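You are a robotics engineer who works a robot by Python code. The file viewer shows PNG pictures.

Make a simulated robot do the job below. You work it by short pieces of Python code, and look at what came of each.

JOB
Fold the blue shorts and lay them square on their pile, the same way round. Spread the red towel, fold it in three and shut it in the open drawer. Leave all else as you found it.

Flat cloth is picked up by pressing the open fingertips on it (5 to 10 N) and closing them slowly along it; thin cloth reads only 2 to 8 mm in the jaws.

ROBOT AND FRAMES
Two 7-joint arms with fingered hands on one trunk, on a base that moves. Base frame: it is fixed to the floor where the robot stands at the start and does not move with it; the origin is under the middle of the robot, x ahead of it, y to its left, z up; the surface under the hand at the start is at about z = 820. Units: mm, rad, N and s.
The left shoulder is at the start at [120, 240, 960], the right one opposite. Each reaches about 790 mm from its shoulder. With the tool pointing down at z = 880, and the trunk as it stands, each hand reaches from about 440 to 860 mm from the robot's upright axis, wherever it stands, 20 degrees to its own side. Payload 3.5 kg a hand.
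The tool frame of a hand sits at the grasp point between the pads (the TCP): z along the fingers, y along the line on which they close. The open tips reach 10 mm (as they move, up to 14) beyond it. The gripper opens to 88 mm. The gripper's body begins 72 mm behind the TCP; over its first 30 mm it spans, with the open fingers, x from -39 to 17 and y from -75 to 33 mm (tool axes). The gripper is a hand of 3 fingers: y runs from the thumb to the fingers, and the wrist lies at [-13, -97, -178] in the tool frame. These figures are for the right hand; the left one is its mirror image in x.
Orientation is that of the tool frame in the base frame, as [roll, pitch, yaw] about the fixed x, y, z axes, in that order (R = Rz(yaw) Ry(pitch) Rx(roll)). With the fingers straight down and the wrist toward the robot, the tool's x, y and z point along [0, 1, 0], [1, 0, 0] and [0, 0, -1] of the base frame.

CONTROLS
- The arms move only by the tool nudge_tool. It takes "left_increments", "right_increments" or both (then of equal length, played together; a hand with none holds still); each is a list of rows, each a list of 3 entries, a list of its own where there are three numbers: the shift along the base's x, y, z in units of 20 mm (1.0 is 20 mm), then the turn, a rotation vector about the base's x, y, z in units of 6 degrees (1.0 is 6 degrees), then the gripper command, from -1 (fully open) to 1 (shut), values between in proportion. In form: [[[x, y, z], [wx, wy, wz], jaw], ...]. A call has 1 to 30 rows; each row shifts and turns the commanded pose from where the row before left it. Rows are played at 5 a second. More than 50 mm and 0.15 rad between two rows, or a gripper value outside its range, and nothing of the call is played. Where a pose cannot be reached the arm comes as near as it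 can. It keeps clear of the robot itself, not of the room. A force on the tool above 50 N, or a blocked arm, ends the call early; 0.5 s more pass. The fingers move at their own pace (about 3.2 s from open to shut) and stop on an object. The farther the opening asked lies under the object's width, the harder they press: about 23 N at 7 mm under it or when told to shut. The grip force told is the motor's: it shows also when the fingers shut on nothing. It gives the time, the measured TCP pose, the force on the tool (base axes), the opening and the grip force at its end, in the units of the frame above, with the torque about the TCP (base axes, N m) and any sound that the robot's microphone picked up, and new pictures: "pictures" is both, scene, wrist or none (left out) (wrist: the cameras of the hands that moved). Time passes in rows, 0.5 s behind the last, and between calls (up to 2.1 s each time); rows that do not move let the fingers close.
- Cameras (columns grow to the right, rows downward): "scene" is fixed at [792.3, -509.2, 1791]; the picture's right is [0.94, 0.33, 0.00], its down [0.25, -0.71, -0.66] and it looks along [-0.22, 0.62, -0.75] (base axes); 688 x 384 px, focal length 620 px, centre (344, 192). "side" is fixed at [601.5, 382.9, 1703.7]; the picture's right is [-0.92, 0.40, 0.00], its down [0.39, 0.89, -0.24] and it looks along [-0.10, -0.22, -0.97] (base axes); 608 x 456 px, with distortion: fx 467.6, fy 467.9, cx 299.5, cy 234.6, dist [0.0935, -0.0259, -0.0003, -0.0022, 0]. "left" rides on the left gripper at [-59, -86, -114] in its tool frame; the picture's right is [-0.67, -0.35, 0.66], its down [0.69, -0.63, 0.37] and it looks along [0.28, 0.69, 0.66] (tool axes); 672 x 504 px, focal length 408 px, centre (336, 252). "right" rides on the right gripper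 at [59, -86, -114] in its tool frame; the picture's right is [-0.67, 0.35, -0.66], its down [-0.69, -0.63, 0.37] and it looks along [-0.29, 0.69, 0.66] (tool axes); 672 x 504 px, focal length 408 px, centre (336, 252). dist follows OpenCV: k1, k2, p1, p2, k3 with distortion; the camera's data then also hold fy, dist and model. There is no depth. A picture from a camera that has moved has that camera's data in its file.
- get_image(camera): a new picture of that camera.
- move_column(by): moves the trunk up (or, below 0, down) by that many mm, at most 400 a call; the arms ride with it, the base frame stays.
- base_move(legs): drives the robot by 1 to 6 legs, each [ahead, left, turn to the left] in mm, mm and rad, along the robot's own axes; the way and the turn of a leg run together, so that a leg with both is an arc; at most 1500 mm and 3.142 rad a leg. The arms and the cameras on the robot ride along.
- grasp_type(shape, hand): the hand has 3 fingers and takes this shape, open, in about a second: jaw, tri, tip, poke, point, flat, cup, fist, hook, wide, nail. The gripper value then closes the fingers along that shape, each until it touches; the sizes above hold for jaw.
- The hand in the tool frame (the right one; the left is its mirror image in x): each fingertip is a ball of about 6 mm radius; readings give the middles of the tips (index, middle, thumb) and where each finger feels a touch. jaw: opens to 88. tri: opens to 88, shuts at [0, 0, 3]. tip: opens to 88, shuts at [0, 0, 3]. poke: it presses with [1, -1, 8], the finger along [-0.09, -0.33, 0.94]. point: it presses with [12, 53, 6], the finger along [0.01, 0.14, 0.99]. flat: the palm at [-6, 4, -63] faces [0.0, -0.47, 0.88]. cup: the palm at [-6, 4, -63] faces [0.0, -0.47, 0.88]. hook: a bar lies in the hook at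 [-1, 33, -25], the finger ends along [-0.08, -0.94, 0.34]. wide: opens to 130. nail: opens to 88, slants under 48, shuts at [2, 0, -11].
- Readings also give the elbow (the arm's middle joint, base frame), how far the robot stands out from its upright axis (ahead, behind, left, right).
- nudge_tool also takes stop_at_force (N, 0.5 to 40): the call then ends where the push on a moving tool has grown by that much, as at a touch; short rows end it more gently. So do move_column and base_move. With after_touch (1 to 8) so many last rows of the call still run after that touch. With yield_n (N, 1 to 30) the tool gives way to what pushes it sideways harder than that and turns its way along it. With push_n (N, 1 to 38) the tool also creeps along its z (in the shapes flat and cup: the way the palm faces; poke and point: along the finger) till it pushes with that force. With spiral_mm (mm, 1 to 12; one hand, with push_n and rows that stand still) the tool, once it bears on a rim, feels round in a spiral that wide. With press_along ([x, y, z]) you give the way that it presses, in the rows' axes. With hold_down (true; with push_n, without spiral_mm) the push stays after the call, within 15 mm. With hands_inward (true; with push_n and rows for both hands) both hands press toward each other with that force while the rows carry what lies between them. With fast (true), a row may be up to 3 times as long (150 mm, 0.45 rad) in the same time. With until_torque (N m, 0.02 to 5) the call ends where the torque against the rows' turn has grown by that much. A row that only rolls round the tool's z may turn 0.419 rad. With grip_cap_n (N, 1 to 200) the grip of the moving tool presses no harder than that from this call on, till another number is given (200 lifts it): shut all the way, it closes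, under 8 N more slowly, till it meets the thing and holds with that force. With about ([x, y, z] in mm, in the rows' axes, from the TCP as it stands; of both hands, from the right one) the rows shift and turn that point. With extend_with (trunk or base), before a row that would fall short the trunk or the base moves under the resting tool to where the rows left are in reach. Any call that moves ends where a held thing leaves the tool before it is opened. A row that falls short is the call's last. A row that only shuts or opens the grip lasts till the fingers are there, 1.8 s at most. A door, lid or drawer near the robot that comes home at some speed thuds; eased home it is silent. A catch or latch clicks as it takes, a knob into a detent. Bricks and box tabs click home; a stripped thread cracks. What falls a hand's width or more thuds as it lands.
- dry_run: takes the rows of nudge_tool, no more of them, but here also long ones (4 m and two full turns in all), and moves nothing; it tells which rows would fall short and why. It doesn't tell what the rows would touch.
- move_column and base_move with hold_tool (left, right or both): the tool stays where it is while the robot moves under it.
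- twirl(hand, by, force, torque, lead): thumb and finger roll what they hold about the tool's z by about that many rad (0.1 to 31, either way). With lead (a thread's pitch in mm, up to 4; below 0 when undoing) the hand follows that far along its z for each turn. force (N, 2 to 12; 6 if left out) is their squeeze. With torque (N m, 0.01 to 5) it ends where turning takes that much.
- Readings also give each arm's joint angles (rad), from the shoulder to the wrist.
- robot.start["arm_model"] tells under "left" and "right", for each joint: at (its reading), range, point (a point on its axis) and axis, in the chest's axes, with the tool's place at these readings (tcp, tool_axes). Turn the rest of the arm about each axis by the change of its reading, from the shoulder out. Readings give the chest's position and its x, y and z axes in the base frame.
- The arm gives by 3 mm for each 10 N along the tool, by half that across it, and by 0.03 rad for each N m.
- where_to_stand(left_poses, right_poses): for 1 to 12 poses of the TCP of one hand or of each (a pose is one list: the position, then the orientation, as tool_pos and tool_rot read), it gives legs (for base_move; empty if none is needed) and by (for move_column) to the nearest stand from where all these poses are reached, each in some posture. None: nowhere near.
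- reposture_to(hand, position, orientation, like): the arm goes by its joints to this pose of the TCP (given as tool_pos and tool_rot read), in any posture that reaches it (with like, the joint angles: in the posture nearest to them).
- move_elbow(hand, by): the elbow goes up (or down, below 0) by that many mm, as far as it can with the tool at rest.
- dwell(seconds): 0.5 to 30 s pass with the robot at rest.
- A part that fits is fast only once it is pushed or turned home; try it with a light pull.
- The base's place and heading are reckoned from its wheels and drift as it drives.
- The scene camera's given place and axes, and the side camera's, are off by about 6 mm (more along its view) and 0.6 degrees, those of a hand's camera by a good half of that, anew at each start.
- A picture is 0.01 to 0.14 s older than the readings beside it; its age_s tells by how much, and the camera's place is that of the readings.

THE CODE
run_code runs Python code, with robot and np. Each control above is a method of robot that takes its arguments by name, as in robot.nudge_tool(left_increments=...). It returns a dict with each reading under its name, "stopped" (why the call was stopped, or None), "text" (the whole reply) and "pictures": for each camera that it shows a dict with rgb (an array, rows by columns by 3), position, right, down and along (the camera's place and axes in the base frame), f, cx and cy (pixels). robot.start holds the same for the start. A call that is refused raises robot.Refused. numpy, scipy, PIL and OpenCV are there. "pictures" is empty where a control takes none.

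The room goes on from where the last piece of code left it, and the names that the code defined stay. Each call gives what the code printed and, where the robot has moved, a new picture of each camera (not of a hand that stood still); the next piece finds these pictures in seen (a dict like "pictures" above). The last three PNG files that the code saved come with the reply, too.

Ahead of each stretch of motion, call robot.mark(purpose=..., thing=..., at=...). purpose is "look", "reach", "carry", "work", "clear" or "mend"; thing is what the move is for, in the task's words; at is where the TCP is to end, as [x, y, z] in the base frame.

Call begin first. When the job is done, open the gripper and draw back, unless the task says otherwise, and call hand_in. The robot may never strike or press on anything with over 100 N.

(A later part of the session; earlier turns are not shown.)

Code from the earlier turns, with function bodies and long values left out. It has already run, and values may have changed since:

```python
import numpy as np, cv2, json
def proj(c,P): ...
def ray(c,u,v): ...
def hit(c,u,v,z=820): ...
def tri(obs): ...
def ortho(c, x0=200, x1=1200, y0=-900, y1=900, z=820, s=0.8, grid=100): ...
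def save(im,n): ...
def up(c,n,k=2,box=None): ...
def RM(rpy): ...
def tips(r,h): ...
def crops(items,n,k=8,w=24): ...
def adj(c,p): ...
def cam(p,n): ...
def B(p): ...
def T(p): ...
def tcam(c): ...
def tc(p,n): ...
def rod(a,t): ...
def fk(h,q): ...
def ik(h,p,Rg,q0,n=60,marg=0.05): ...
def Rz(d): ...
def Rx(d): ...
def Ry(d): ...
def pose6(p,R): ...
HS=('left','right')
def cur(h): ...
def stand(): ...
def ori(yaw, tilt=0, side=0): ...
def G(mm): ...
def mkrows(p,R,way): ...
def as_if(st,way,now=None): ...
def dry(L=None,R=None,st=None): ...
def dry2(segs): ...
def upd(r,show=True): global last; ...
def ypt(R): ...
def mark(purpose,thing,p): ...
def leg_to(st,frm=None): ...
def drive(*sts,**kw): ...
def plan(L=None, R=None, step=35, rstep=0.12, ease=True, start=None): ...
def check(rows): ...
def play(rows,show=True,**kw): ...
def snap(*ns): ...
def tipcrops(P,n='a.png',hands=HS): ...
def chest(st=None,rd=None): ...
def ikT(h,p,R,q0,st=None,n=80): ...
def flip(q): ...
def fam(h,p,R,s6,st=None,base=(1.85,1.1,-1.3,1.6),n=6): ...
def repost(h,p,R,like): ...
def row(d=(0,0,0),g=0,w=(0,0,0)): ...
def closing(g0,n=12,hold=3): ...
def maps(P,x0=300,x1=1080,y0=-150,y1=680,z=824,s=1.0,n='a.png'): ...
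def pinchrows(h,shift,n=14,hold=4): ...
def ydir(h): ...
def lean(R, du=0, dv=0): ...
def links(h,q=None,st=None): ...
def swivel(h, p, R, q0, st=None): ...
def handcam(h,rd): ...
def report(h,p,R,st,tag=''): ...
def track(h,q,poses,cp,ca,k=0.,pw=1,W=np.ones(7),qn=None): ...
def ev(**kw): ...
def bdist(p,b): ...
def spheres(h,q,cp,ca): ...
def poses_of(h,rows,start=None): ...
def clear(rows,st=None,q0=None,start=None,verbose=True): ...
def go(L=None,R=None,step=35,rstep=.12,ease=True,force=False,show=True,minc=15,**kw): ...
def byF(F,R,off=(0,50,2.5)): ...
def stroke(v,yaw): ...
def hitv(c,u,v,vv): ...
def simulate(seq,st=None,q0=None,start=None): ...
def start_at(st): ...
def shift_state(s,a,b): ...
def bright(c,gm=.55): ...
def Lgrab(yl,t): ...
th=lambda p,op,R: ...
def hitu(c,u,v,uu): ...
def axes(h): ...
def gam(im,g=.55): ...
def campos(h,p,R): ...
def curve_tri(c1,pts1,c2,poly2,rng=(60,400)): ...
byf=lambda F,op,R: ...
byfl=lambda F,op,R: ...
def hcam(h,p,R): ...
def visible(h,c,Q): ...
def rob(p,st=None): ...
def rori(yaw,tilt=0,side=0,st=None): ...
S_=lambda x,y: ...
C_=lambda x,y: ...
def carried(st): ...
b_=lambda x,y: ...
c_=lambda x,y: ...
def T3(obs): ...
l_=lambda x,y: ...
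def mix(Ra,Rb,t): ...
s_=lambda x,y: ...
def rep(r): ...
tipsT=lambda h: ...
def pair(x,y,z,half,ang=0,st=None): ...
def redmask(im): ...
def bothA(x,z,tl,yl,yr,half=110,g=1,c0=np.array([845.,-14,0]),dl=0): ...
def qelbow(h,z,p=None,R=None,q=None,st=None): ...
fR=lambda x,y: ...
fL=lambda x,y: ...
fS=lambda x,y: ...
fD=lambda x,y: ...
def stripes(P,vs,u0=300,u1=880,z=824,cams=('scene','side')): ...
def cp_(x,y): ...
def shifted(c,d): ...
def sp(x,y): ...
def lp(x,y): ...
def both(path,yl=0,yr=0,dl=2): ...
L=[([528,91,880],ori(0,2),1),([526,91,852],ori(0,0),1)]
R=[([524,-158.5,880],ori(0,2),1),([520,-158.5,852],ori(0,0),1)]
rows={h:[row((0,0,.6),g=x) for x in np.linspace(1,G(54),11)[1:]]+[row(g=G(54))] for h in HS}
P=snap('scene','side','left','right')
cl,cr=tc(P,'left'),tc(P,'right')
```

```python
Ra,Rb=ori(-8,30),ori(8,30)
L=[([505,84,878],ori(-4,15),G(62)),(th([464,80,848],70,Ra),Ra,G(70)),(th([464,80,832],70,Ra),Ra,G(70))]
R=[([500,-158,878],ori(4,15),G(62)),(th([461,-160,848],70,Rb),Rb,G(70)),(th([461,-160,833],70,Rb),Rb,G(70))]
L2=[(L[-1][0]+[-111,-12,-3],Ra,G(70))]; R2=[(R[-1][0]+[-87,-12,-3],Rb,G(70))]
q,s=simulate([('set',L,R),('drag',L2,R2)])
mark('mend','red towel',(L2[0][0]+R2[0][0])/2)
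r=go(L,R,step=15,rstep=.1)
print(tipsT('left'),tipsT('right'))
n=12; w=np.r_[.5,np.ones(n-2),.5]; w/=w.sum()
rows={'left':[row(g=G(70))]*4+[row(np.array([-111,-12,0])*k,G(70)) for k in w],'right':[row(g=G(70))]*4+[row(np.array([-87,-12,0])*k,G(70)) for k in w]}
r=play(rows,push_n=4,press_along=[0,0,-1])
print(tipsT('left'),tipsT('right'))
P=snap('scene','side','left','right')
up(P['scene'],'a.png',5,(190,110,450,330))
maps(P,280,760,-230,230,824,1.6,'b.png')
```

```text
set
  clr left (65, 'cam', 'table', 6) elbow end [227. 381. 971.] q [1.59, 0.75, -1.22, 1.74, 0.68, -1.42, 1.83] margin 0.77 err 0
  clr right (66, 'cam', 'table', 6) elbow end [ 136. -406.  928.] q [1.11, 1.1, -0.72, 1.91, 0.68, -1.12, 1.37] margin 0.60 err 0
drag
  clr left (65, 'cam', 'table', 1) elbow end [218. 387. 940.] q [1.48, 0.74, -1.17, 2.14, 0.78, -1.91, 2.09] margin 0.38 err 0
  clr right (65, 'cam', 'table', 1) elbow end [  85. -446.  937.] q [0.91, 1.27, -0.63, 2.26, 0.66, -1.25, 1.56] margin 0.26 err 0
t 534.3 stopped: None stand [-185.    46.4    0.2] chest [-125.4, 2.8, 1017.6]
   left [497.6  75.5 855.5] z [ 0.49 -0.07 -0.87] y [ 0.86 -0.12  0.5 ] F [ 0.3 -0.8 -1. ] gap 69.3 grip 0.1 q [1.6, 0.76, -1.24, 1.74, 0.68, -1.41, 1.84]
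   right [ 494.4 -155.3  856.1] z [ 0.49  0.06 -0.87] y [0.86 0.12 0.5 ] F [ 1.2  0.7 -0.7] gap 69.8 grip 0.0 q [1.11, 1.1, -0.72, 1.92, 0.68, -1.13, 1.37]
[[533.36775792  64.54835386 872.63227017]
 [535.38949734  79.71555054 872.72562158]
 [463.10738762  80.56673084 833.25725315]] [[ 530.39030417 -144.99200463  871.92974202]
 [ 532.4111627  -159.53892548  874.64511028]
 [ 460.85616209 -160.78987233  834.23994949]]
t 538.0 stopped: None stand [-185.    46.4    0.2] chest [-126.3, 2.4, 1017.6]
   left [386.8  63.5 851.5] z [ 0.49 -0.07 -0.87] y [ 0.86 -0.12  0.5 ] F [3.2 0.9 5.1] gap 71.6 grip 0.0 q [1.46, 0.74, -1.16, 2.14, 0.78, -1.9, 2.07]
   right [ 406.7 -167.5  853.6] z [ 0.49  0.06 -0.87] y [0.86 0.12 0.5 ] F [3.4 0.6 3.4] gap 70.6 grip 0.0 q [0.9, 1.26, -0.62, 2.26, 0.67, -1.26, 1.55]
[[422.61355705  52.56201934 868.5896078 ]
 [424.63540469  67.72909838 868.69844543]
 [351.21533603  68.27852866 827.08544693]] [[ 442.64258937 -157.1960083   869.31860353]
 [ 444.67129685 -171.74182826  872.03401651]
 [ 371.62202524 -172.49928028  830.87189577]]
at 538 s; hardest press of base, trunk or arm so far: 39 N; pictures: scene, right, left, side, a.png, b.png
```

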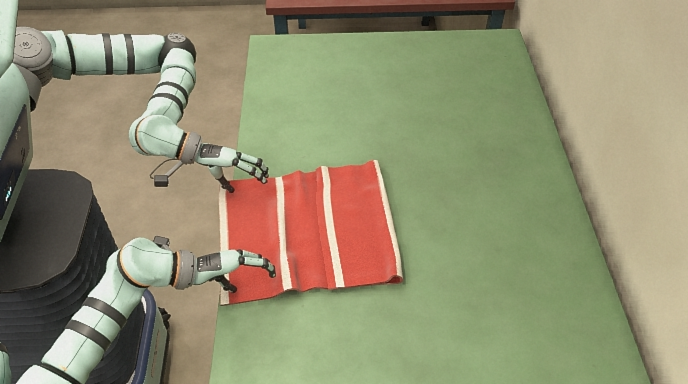

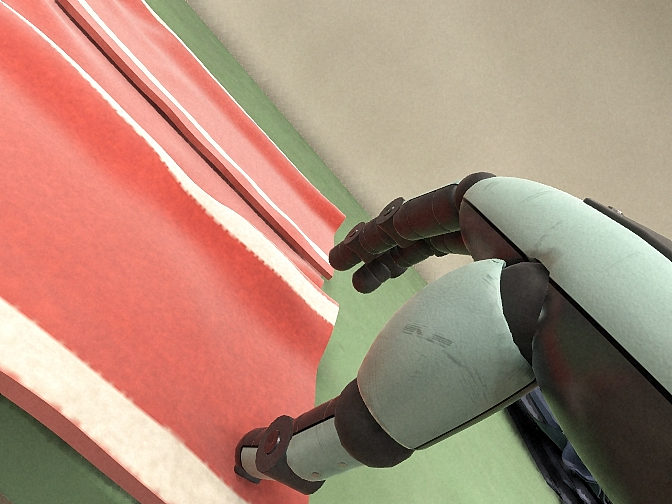

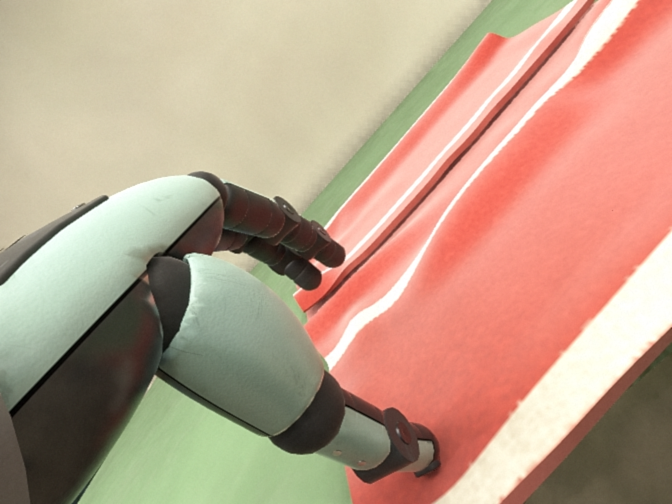

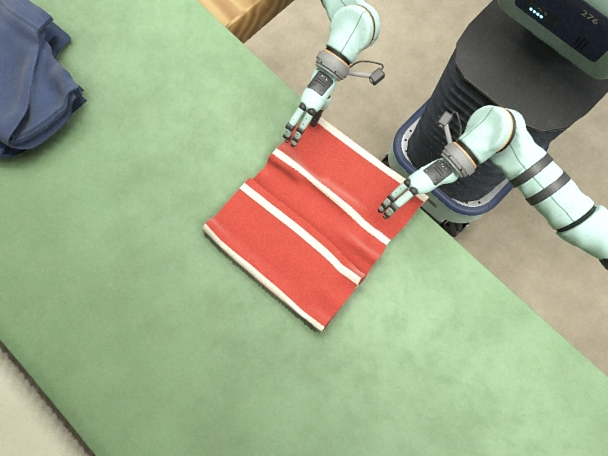

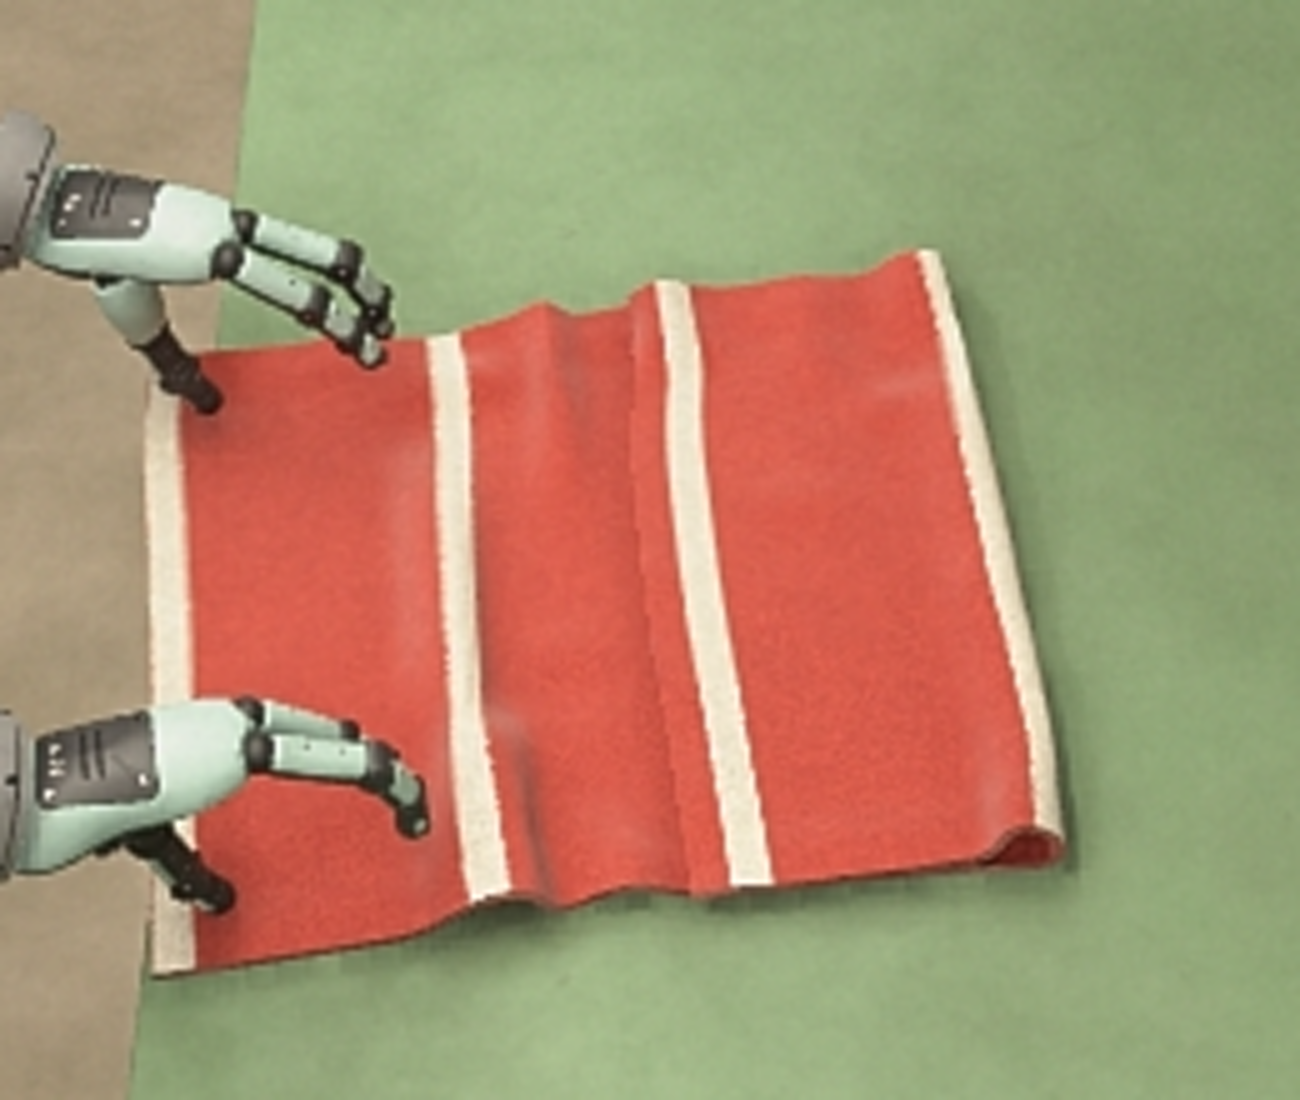

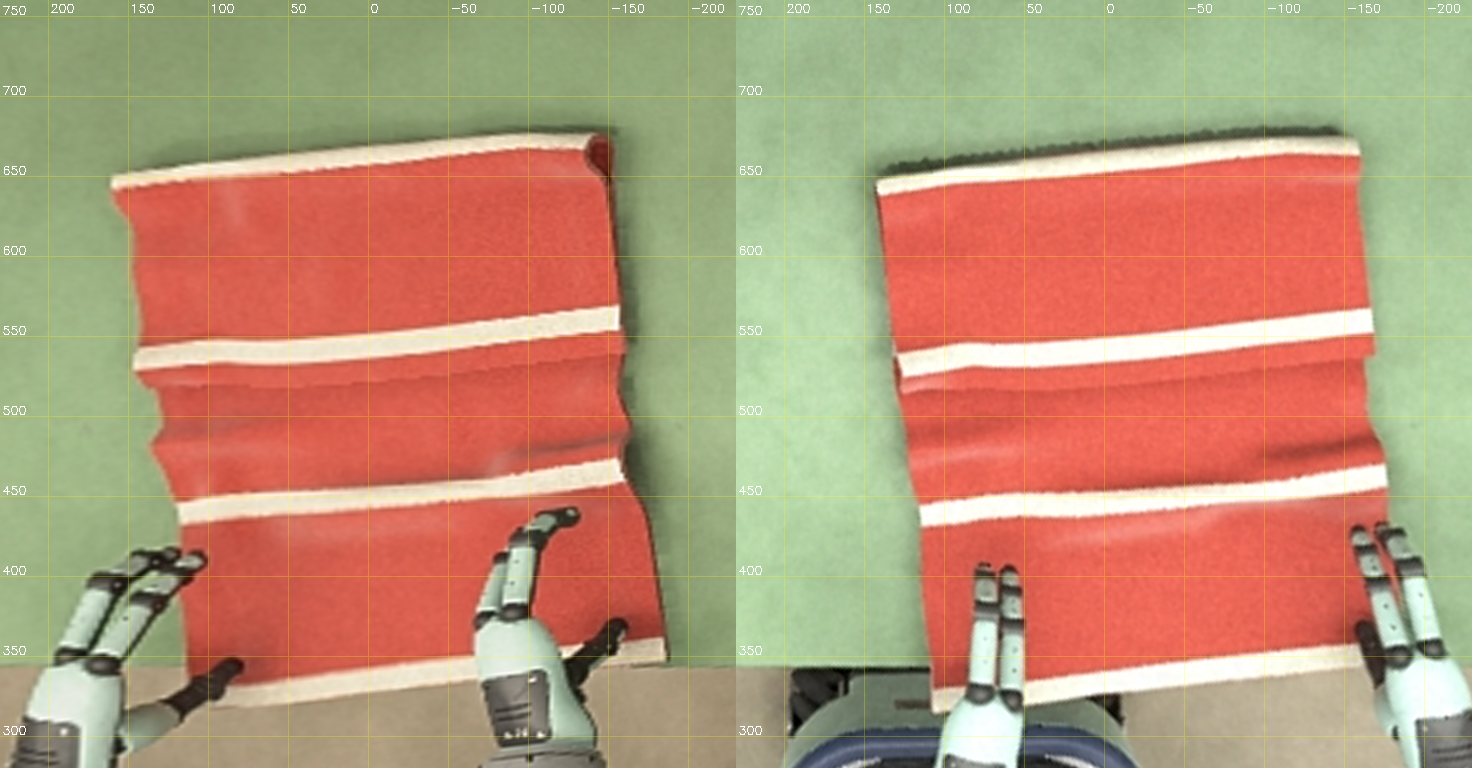

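```python
pl,Ra=cur('left'); pr,Rb=cur('right')
mark('mend','red towel',pr+[-17,-2,0])
r=play({'right':[row((-3,0,0),G(70)),row((-5.5,-1,0),G(70)),row((-5.5,-1,0),G(70)),row((-3,0,0),G(70))]},show=False)
pr,Rb=cur('right')
mark('reach','red towel',[478,76,832])
L=[(pl+[4,0,24],Ra,G(66)),([440,72,885],ori(0,12),G(54)),([478,77,866],ori(5,0),G(46))]
R=[(pr+[4,0,24],Rb,G(66)),([445,-168,885],ori(6,12),G(54)),([490,-163,870],ori(5,0),G(46))]
r=go(L,R,step=20,rstep=.1)
P=snap('scene','side','left','right')
maps(P,280,760,-230,230,824,1.6,'a.png')
save(np.hstack([ortho(tc(P,'left'),390,600,0,180,826,3,50),ortho(tc(P,'right'),390,600,-240,-60,826,3,50)]),'b.png')
up(P['scene'],'c.png',5,(190,110,450,330))
print(tipsT('left'),tipsT('right'))
```

```text
t 542.1 stopped: None stand [-185.    46.4    0.2] chest [-125.2, 2.8, 1017.3]
   left [478.6  76.2 864.3] z [ 0.    0.01 -1.  ] y [1.   0.09 0.  ] F [-1.5  0.6 -1.5] gap 46.8 grip 0.0 q [1.67, 0.58, -0.99, 1.44, 1.4, -1.91, 1.8]
   right [ 490.  -162.5  869. ] z [ 0.    0.01 -1.  ] y [1.   0.09 0.  ] F [ 3.2  0.8 -0.1] gap 46.5 grip 0.2 q [1.42, 1.03, -0.77, 1.61, 1.48, -1.6, 1.21]
[[507.84860915  74.59148628 860.67419895]
 [507.32898763  88.10143794 860.47122226]
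 [448.41959048  73.32450725 860.88984765]] [[ 519.02401996 -154.63977593  865.57369002]
 [ 520.00347939 -169.11260963  866.10070427]
 [ 460.69154823 -165.93254459  866.24905452]]
at 542 s; hardest press of base, trunk or arm so far: 39 N; pictures: scene, right, left, side, a.png, b.png, c.png
```

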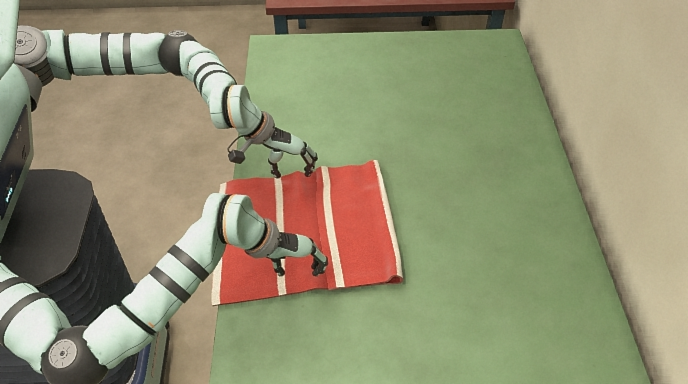

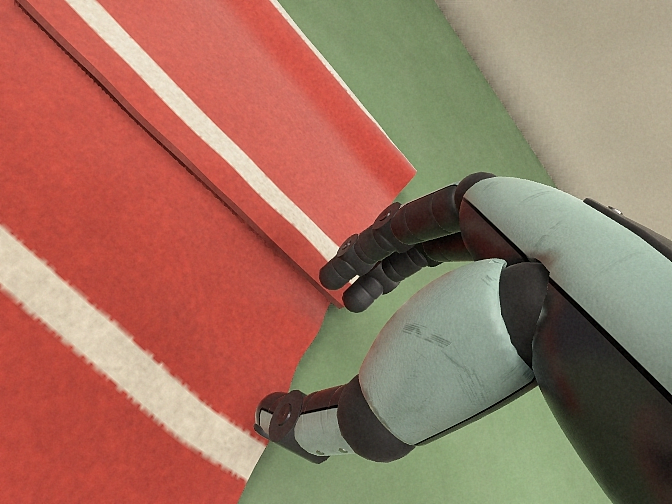

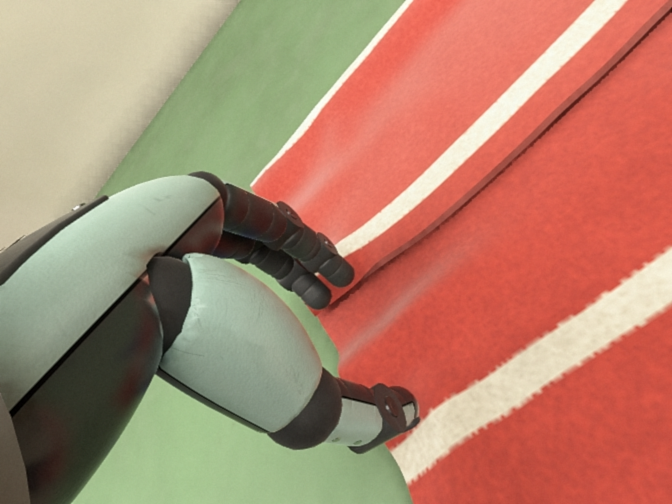

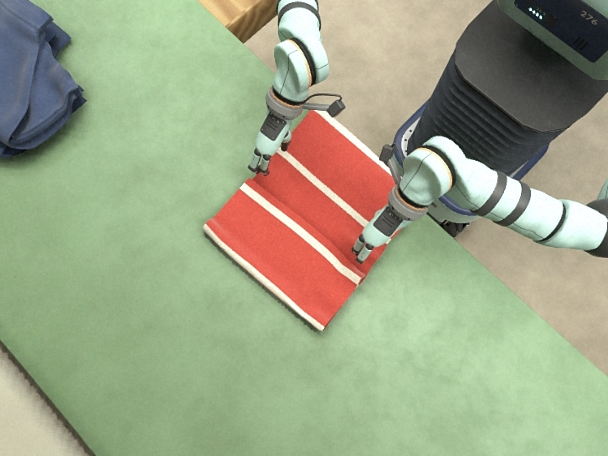

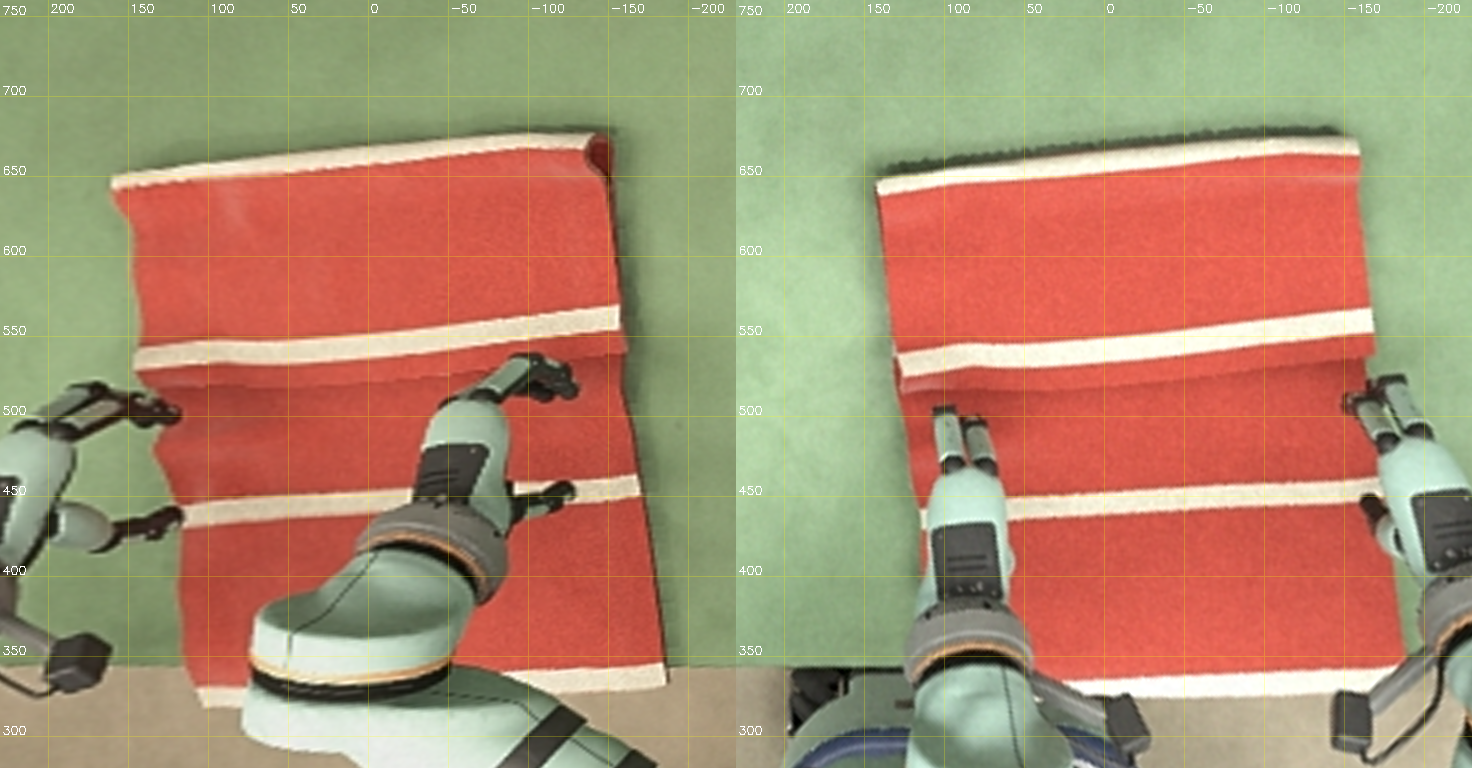

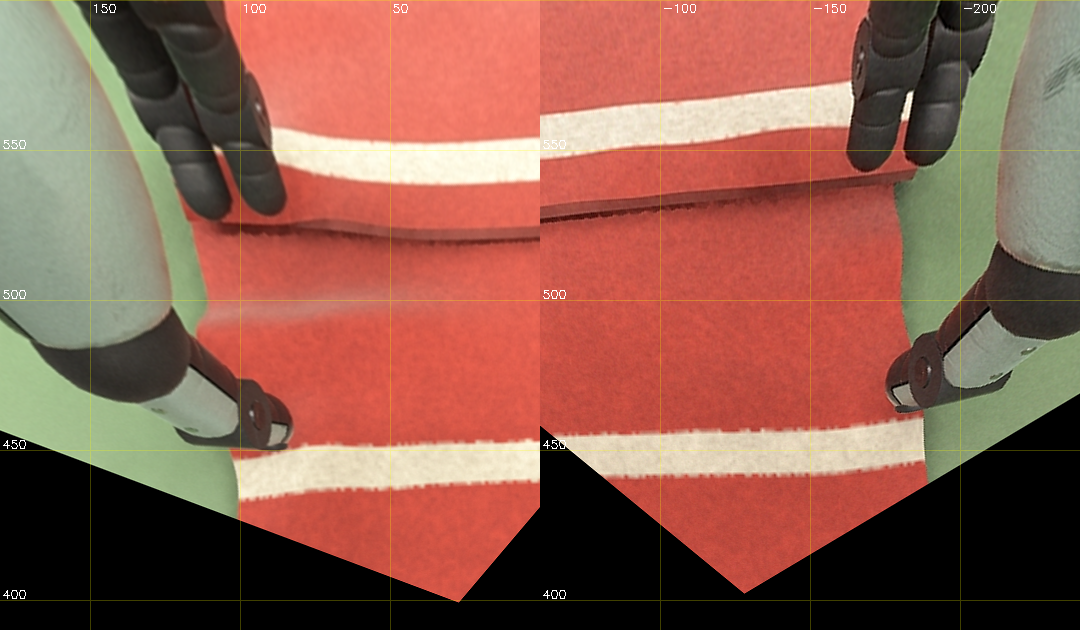

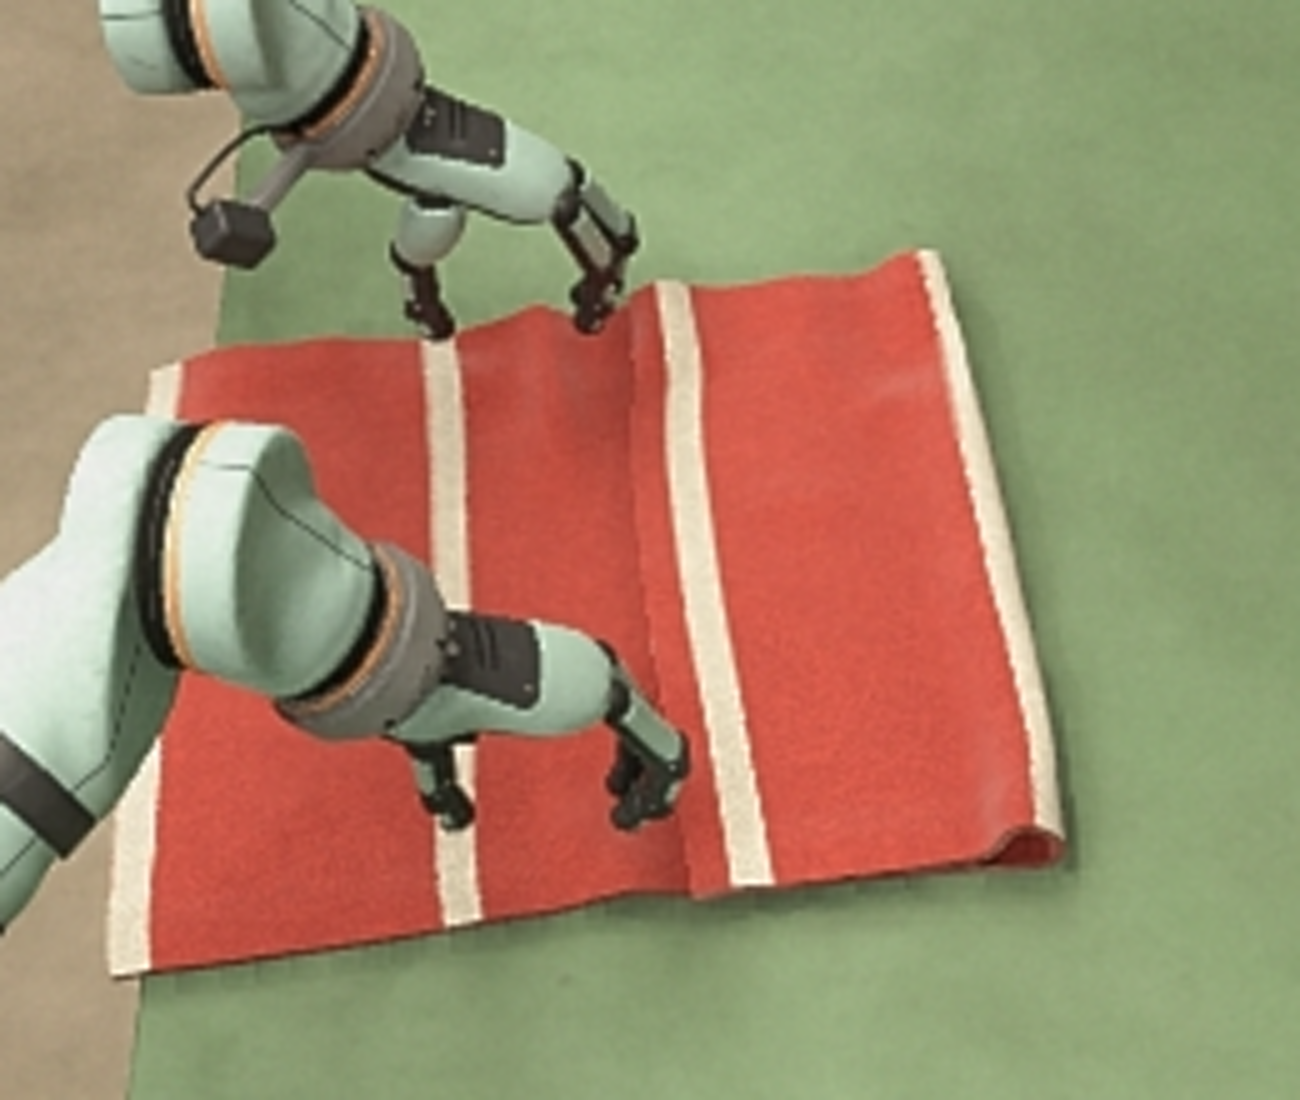

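```python
r=go([([477.5,76,835],ori(5,0),G(46))],None,step=12,show=False)
rows={'left':[row(g=G(46))]*3+[row(g=x) for x in np.linspace(G(46),1,14)[1:]]+[row(g=1)]*3}
r=play(rows,push_n=5,press_along=[0,0,-1])
print(tipsT('left'))
P=snap('scene','side','left','right')
maps(P,280,760,-230,230,824,1.6,'a.png')
up(P['left'],'b.png',3,(230,160,600,504)); up(P['scene'],'c.png',5,(190,110,450,330))
```

```text
t 548.9 stopped: None stand [-184.9   46.4    0.2] chest [-125.5, 2.3, 1017.4]
   left [477.7  75.5 830.6] z [ 0.01 -0.   -1.  ] y [1.   0.09 0.01] F [ 2.5 -2.1  4.6] gap 8.4 grip 22.7 q [1.61, 0.56, -1.01, 1.45, 1.32, -1.84, 1.79]
   right [ 489.3 -163.1  868.6] z [ 0.    0.01 -1.  ] y [1.   0.09 0.  ] F [ 1.   1.3 -0.5] gap 46.5 grip 0.0 q [1.42, 1.03, -0.77, 1.61, 1.48, -1.6, 1.21]
[[489.95409634  74.97404699 827.27093059]
 [485.94810371  85.85982915 828.63172807]
 [473.26486624  76.17802187 829.47321191]]
at 549 s; hardest press of base, trunk or arm so far: 39 N; pictures: scene, left, side, a.png, b.png, c.png
```

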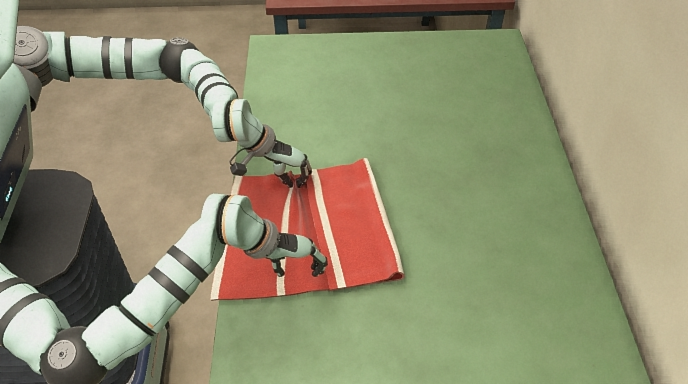

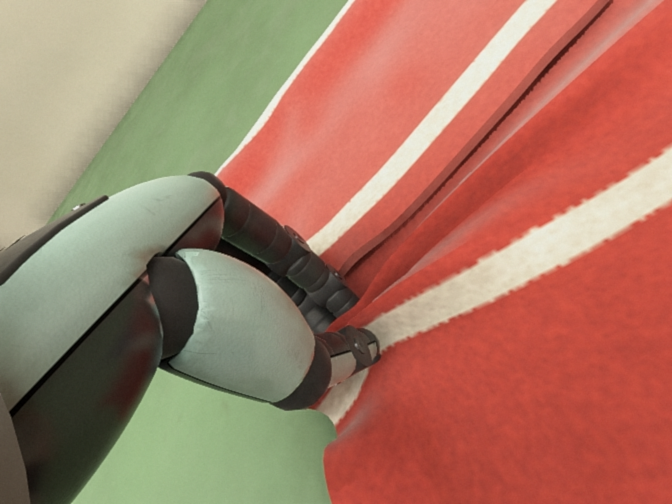

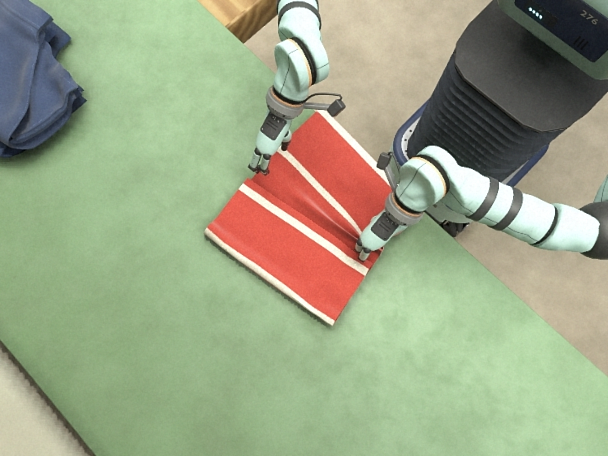

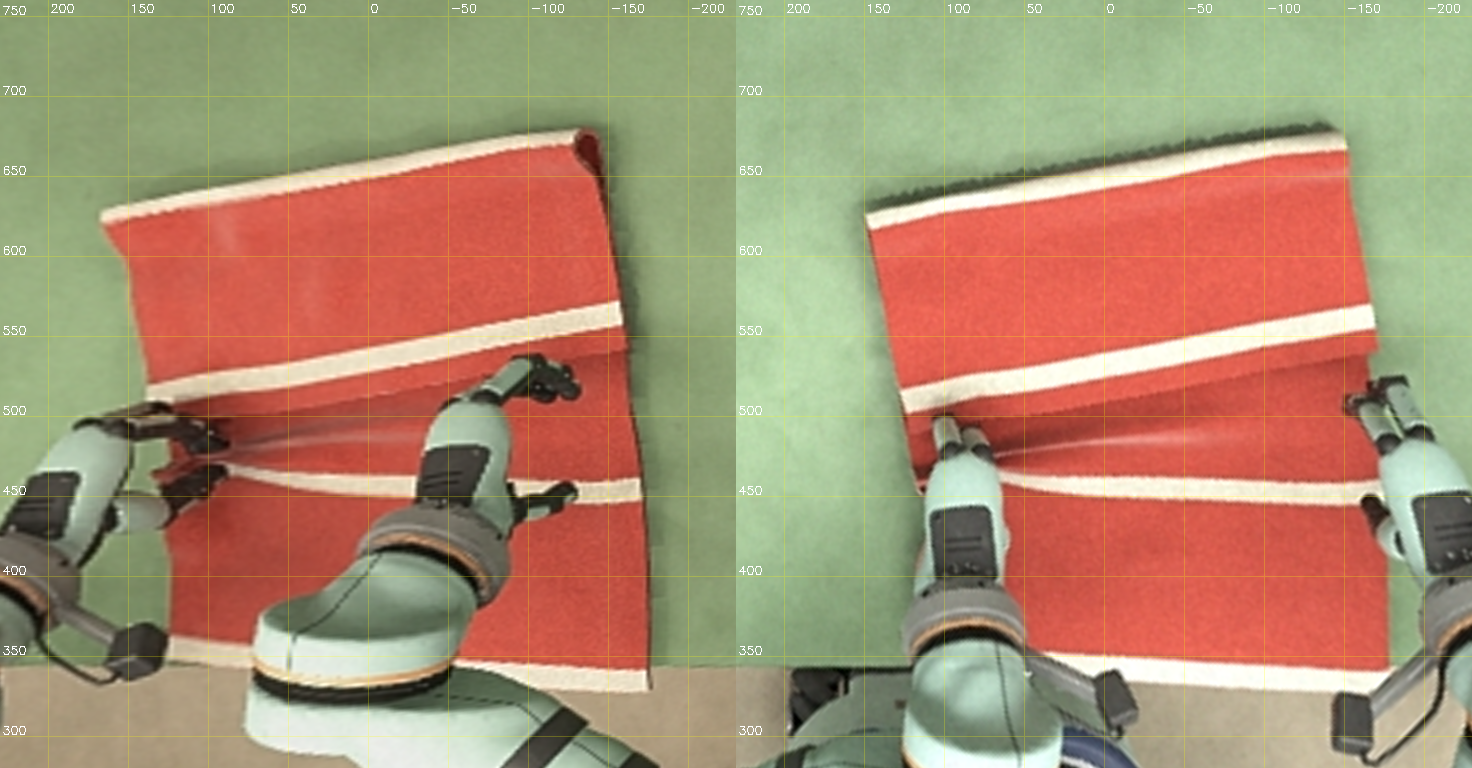

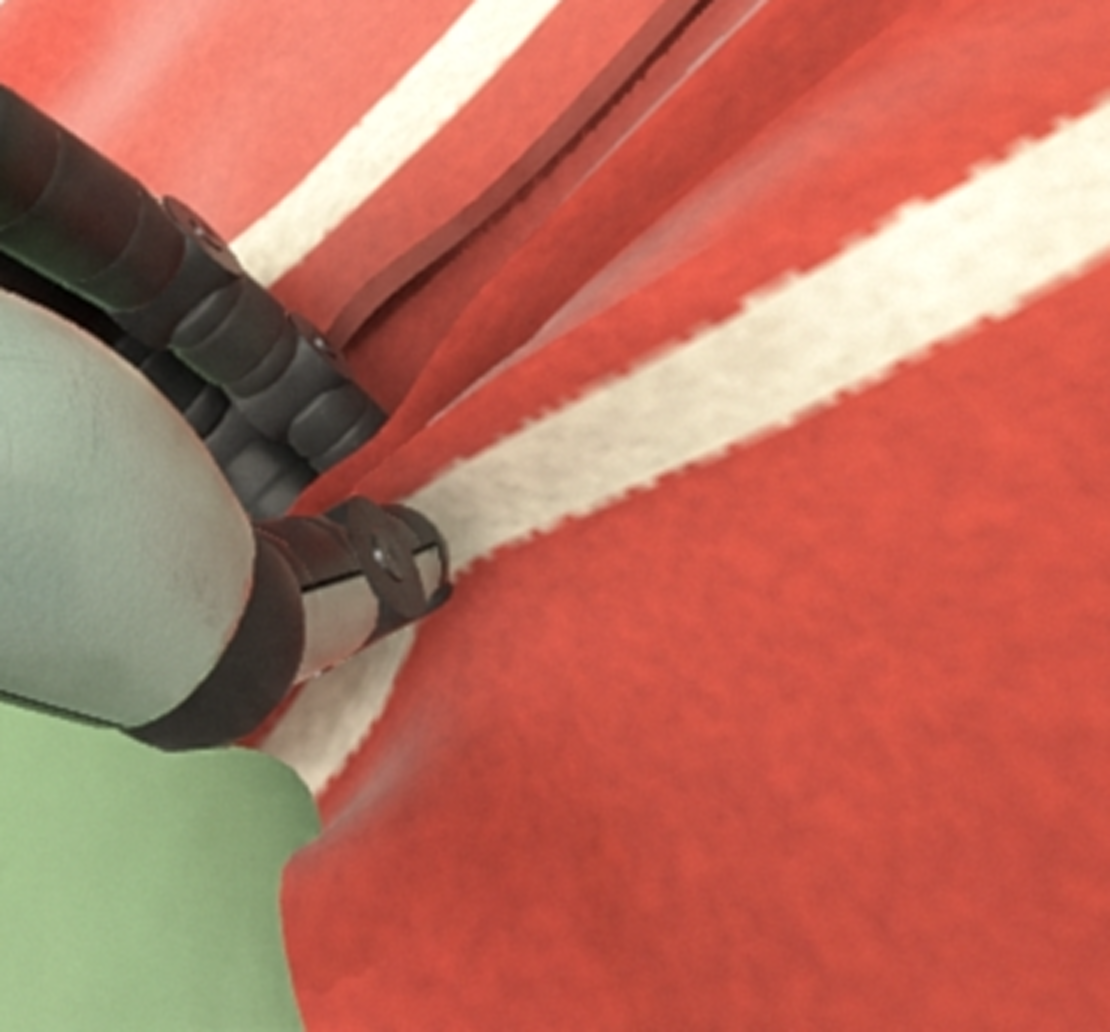

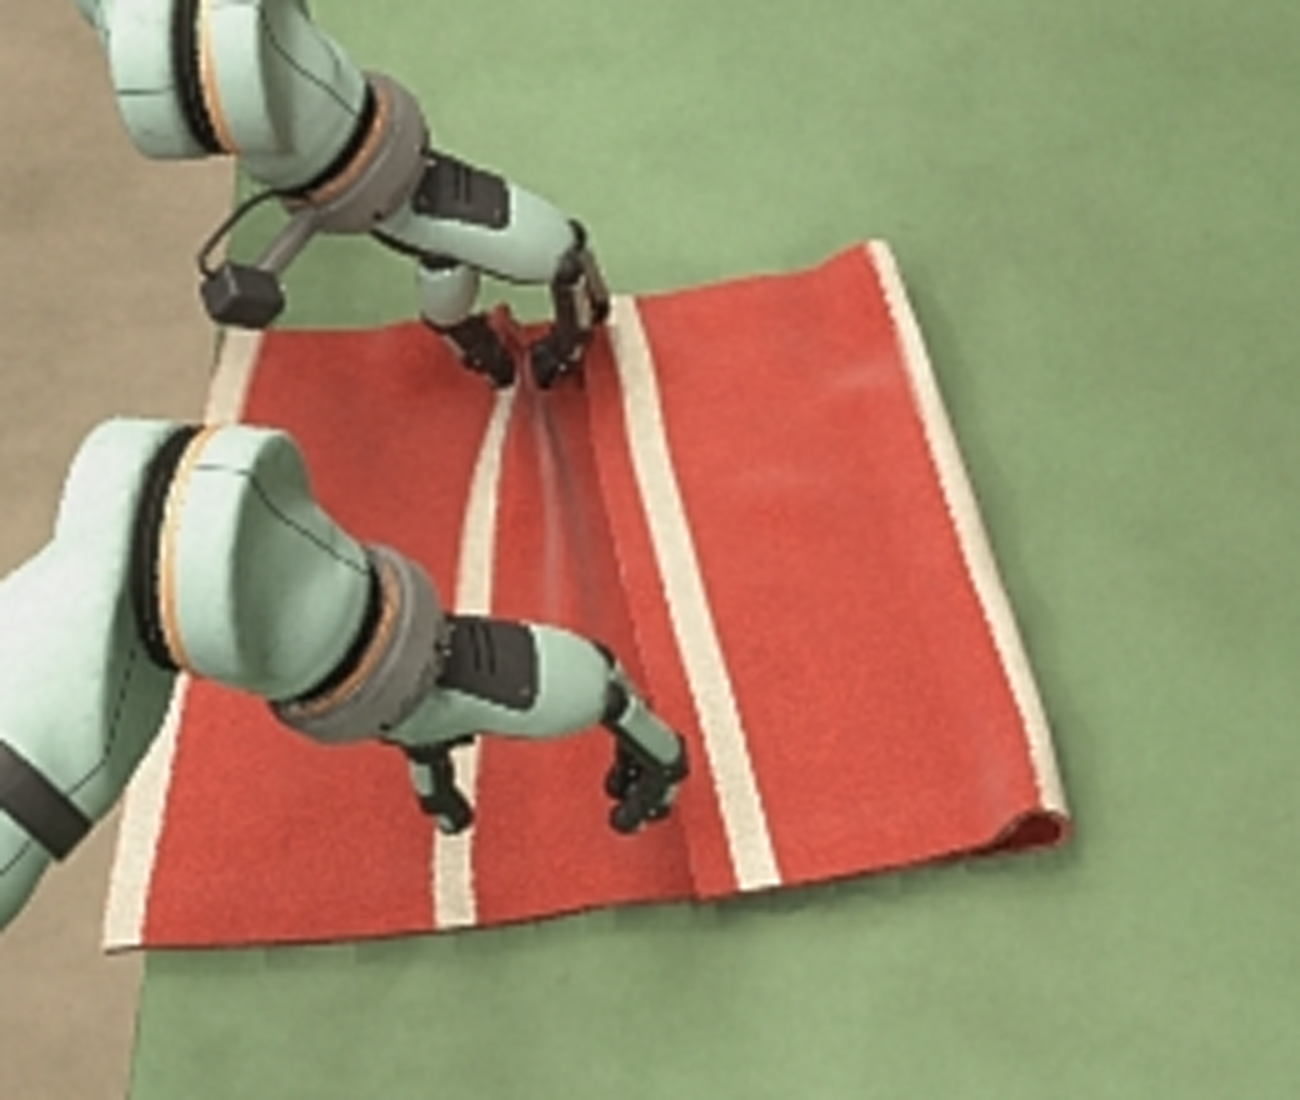

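```python
mark('mend','red towel',[478,76,838])
rows={'left':[row(g=x) for x in np.linspace(1,G(50),11)[1:]]+[row(g=G(50))]}
r=play(rows,show=False)
pl,Ra=cur('left'); print(pl)
L=[(pl+[0,0,16],Ra,G(44)),(pl+[0,0,17],Ra,G(26))]
R=[([488,-163,856],ori(3,0),G(36)),([487,-163,846],ori(3,0),G(26))]
rows=plan(L,R,step=4,ease=False); print(len(rows['left']))
rows={h:rows[h]+[row(g=G(26))] for h in HS}
r=play(rows)
P=snap('scene','side','left','right')
maps(P,280,760,-230,230,824,1.6,'a.png')
save(np.hstack([ortho(tc(P,'left'),390,600,0,180,825,3,50),ortho(tc(P,'right'),390,600,-240,-60,825,3,50)]),'b.png')
up(P['scene'],'c.png',5,(190,110,450,330))
print(tipsT('left'),tipsT('right'))
```

```text
[477.93133502  74.87008082 831.4       ]
7
t 555.1 stopped: None stand [-185.    46.4    0.2] chest [-125.2, 2.7, 1017.3]
   left [477.7  76.2 845.1] z [ 0.  0. -1.] y [1.   0.09 0.  ] F [ 0.2 -0.7 -2.2] gap 24.4 grip 0.1 q [1.64, 0.57, -1.0, 1.45, 1.35, -1.87, 1.8]
   right [ 487.5 -163.   846. ] z [-0. -0. -1.] y [ 1.    0.05 -0.  ] F [ 2.1  1.  -1.5] gap 25.0 grip 0.1 q [1.38, 1.02, -0.79, 1.62, 1.42, -1.59, 1.26]
[[491.72479707  72.40392171 843.52166211]
 [494.93201601  86.7562062  841.8288312 ]
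 [464.24419427  75.30995565 844.17850033]] [[ 506.28145135 -156.95137969  842.06958528]
 [ 507.05050333 -171.33082897  843.06958401]
 [ 468.29254903 -163.78574737  842.63058325]]
at 555 s; hardest press of base, trunk or arm so far: 39 N; pictures: scene, right, left, side, a.png, b.png, c.png
```

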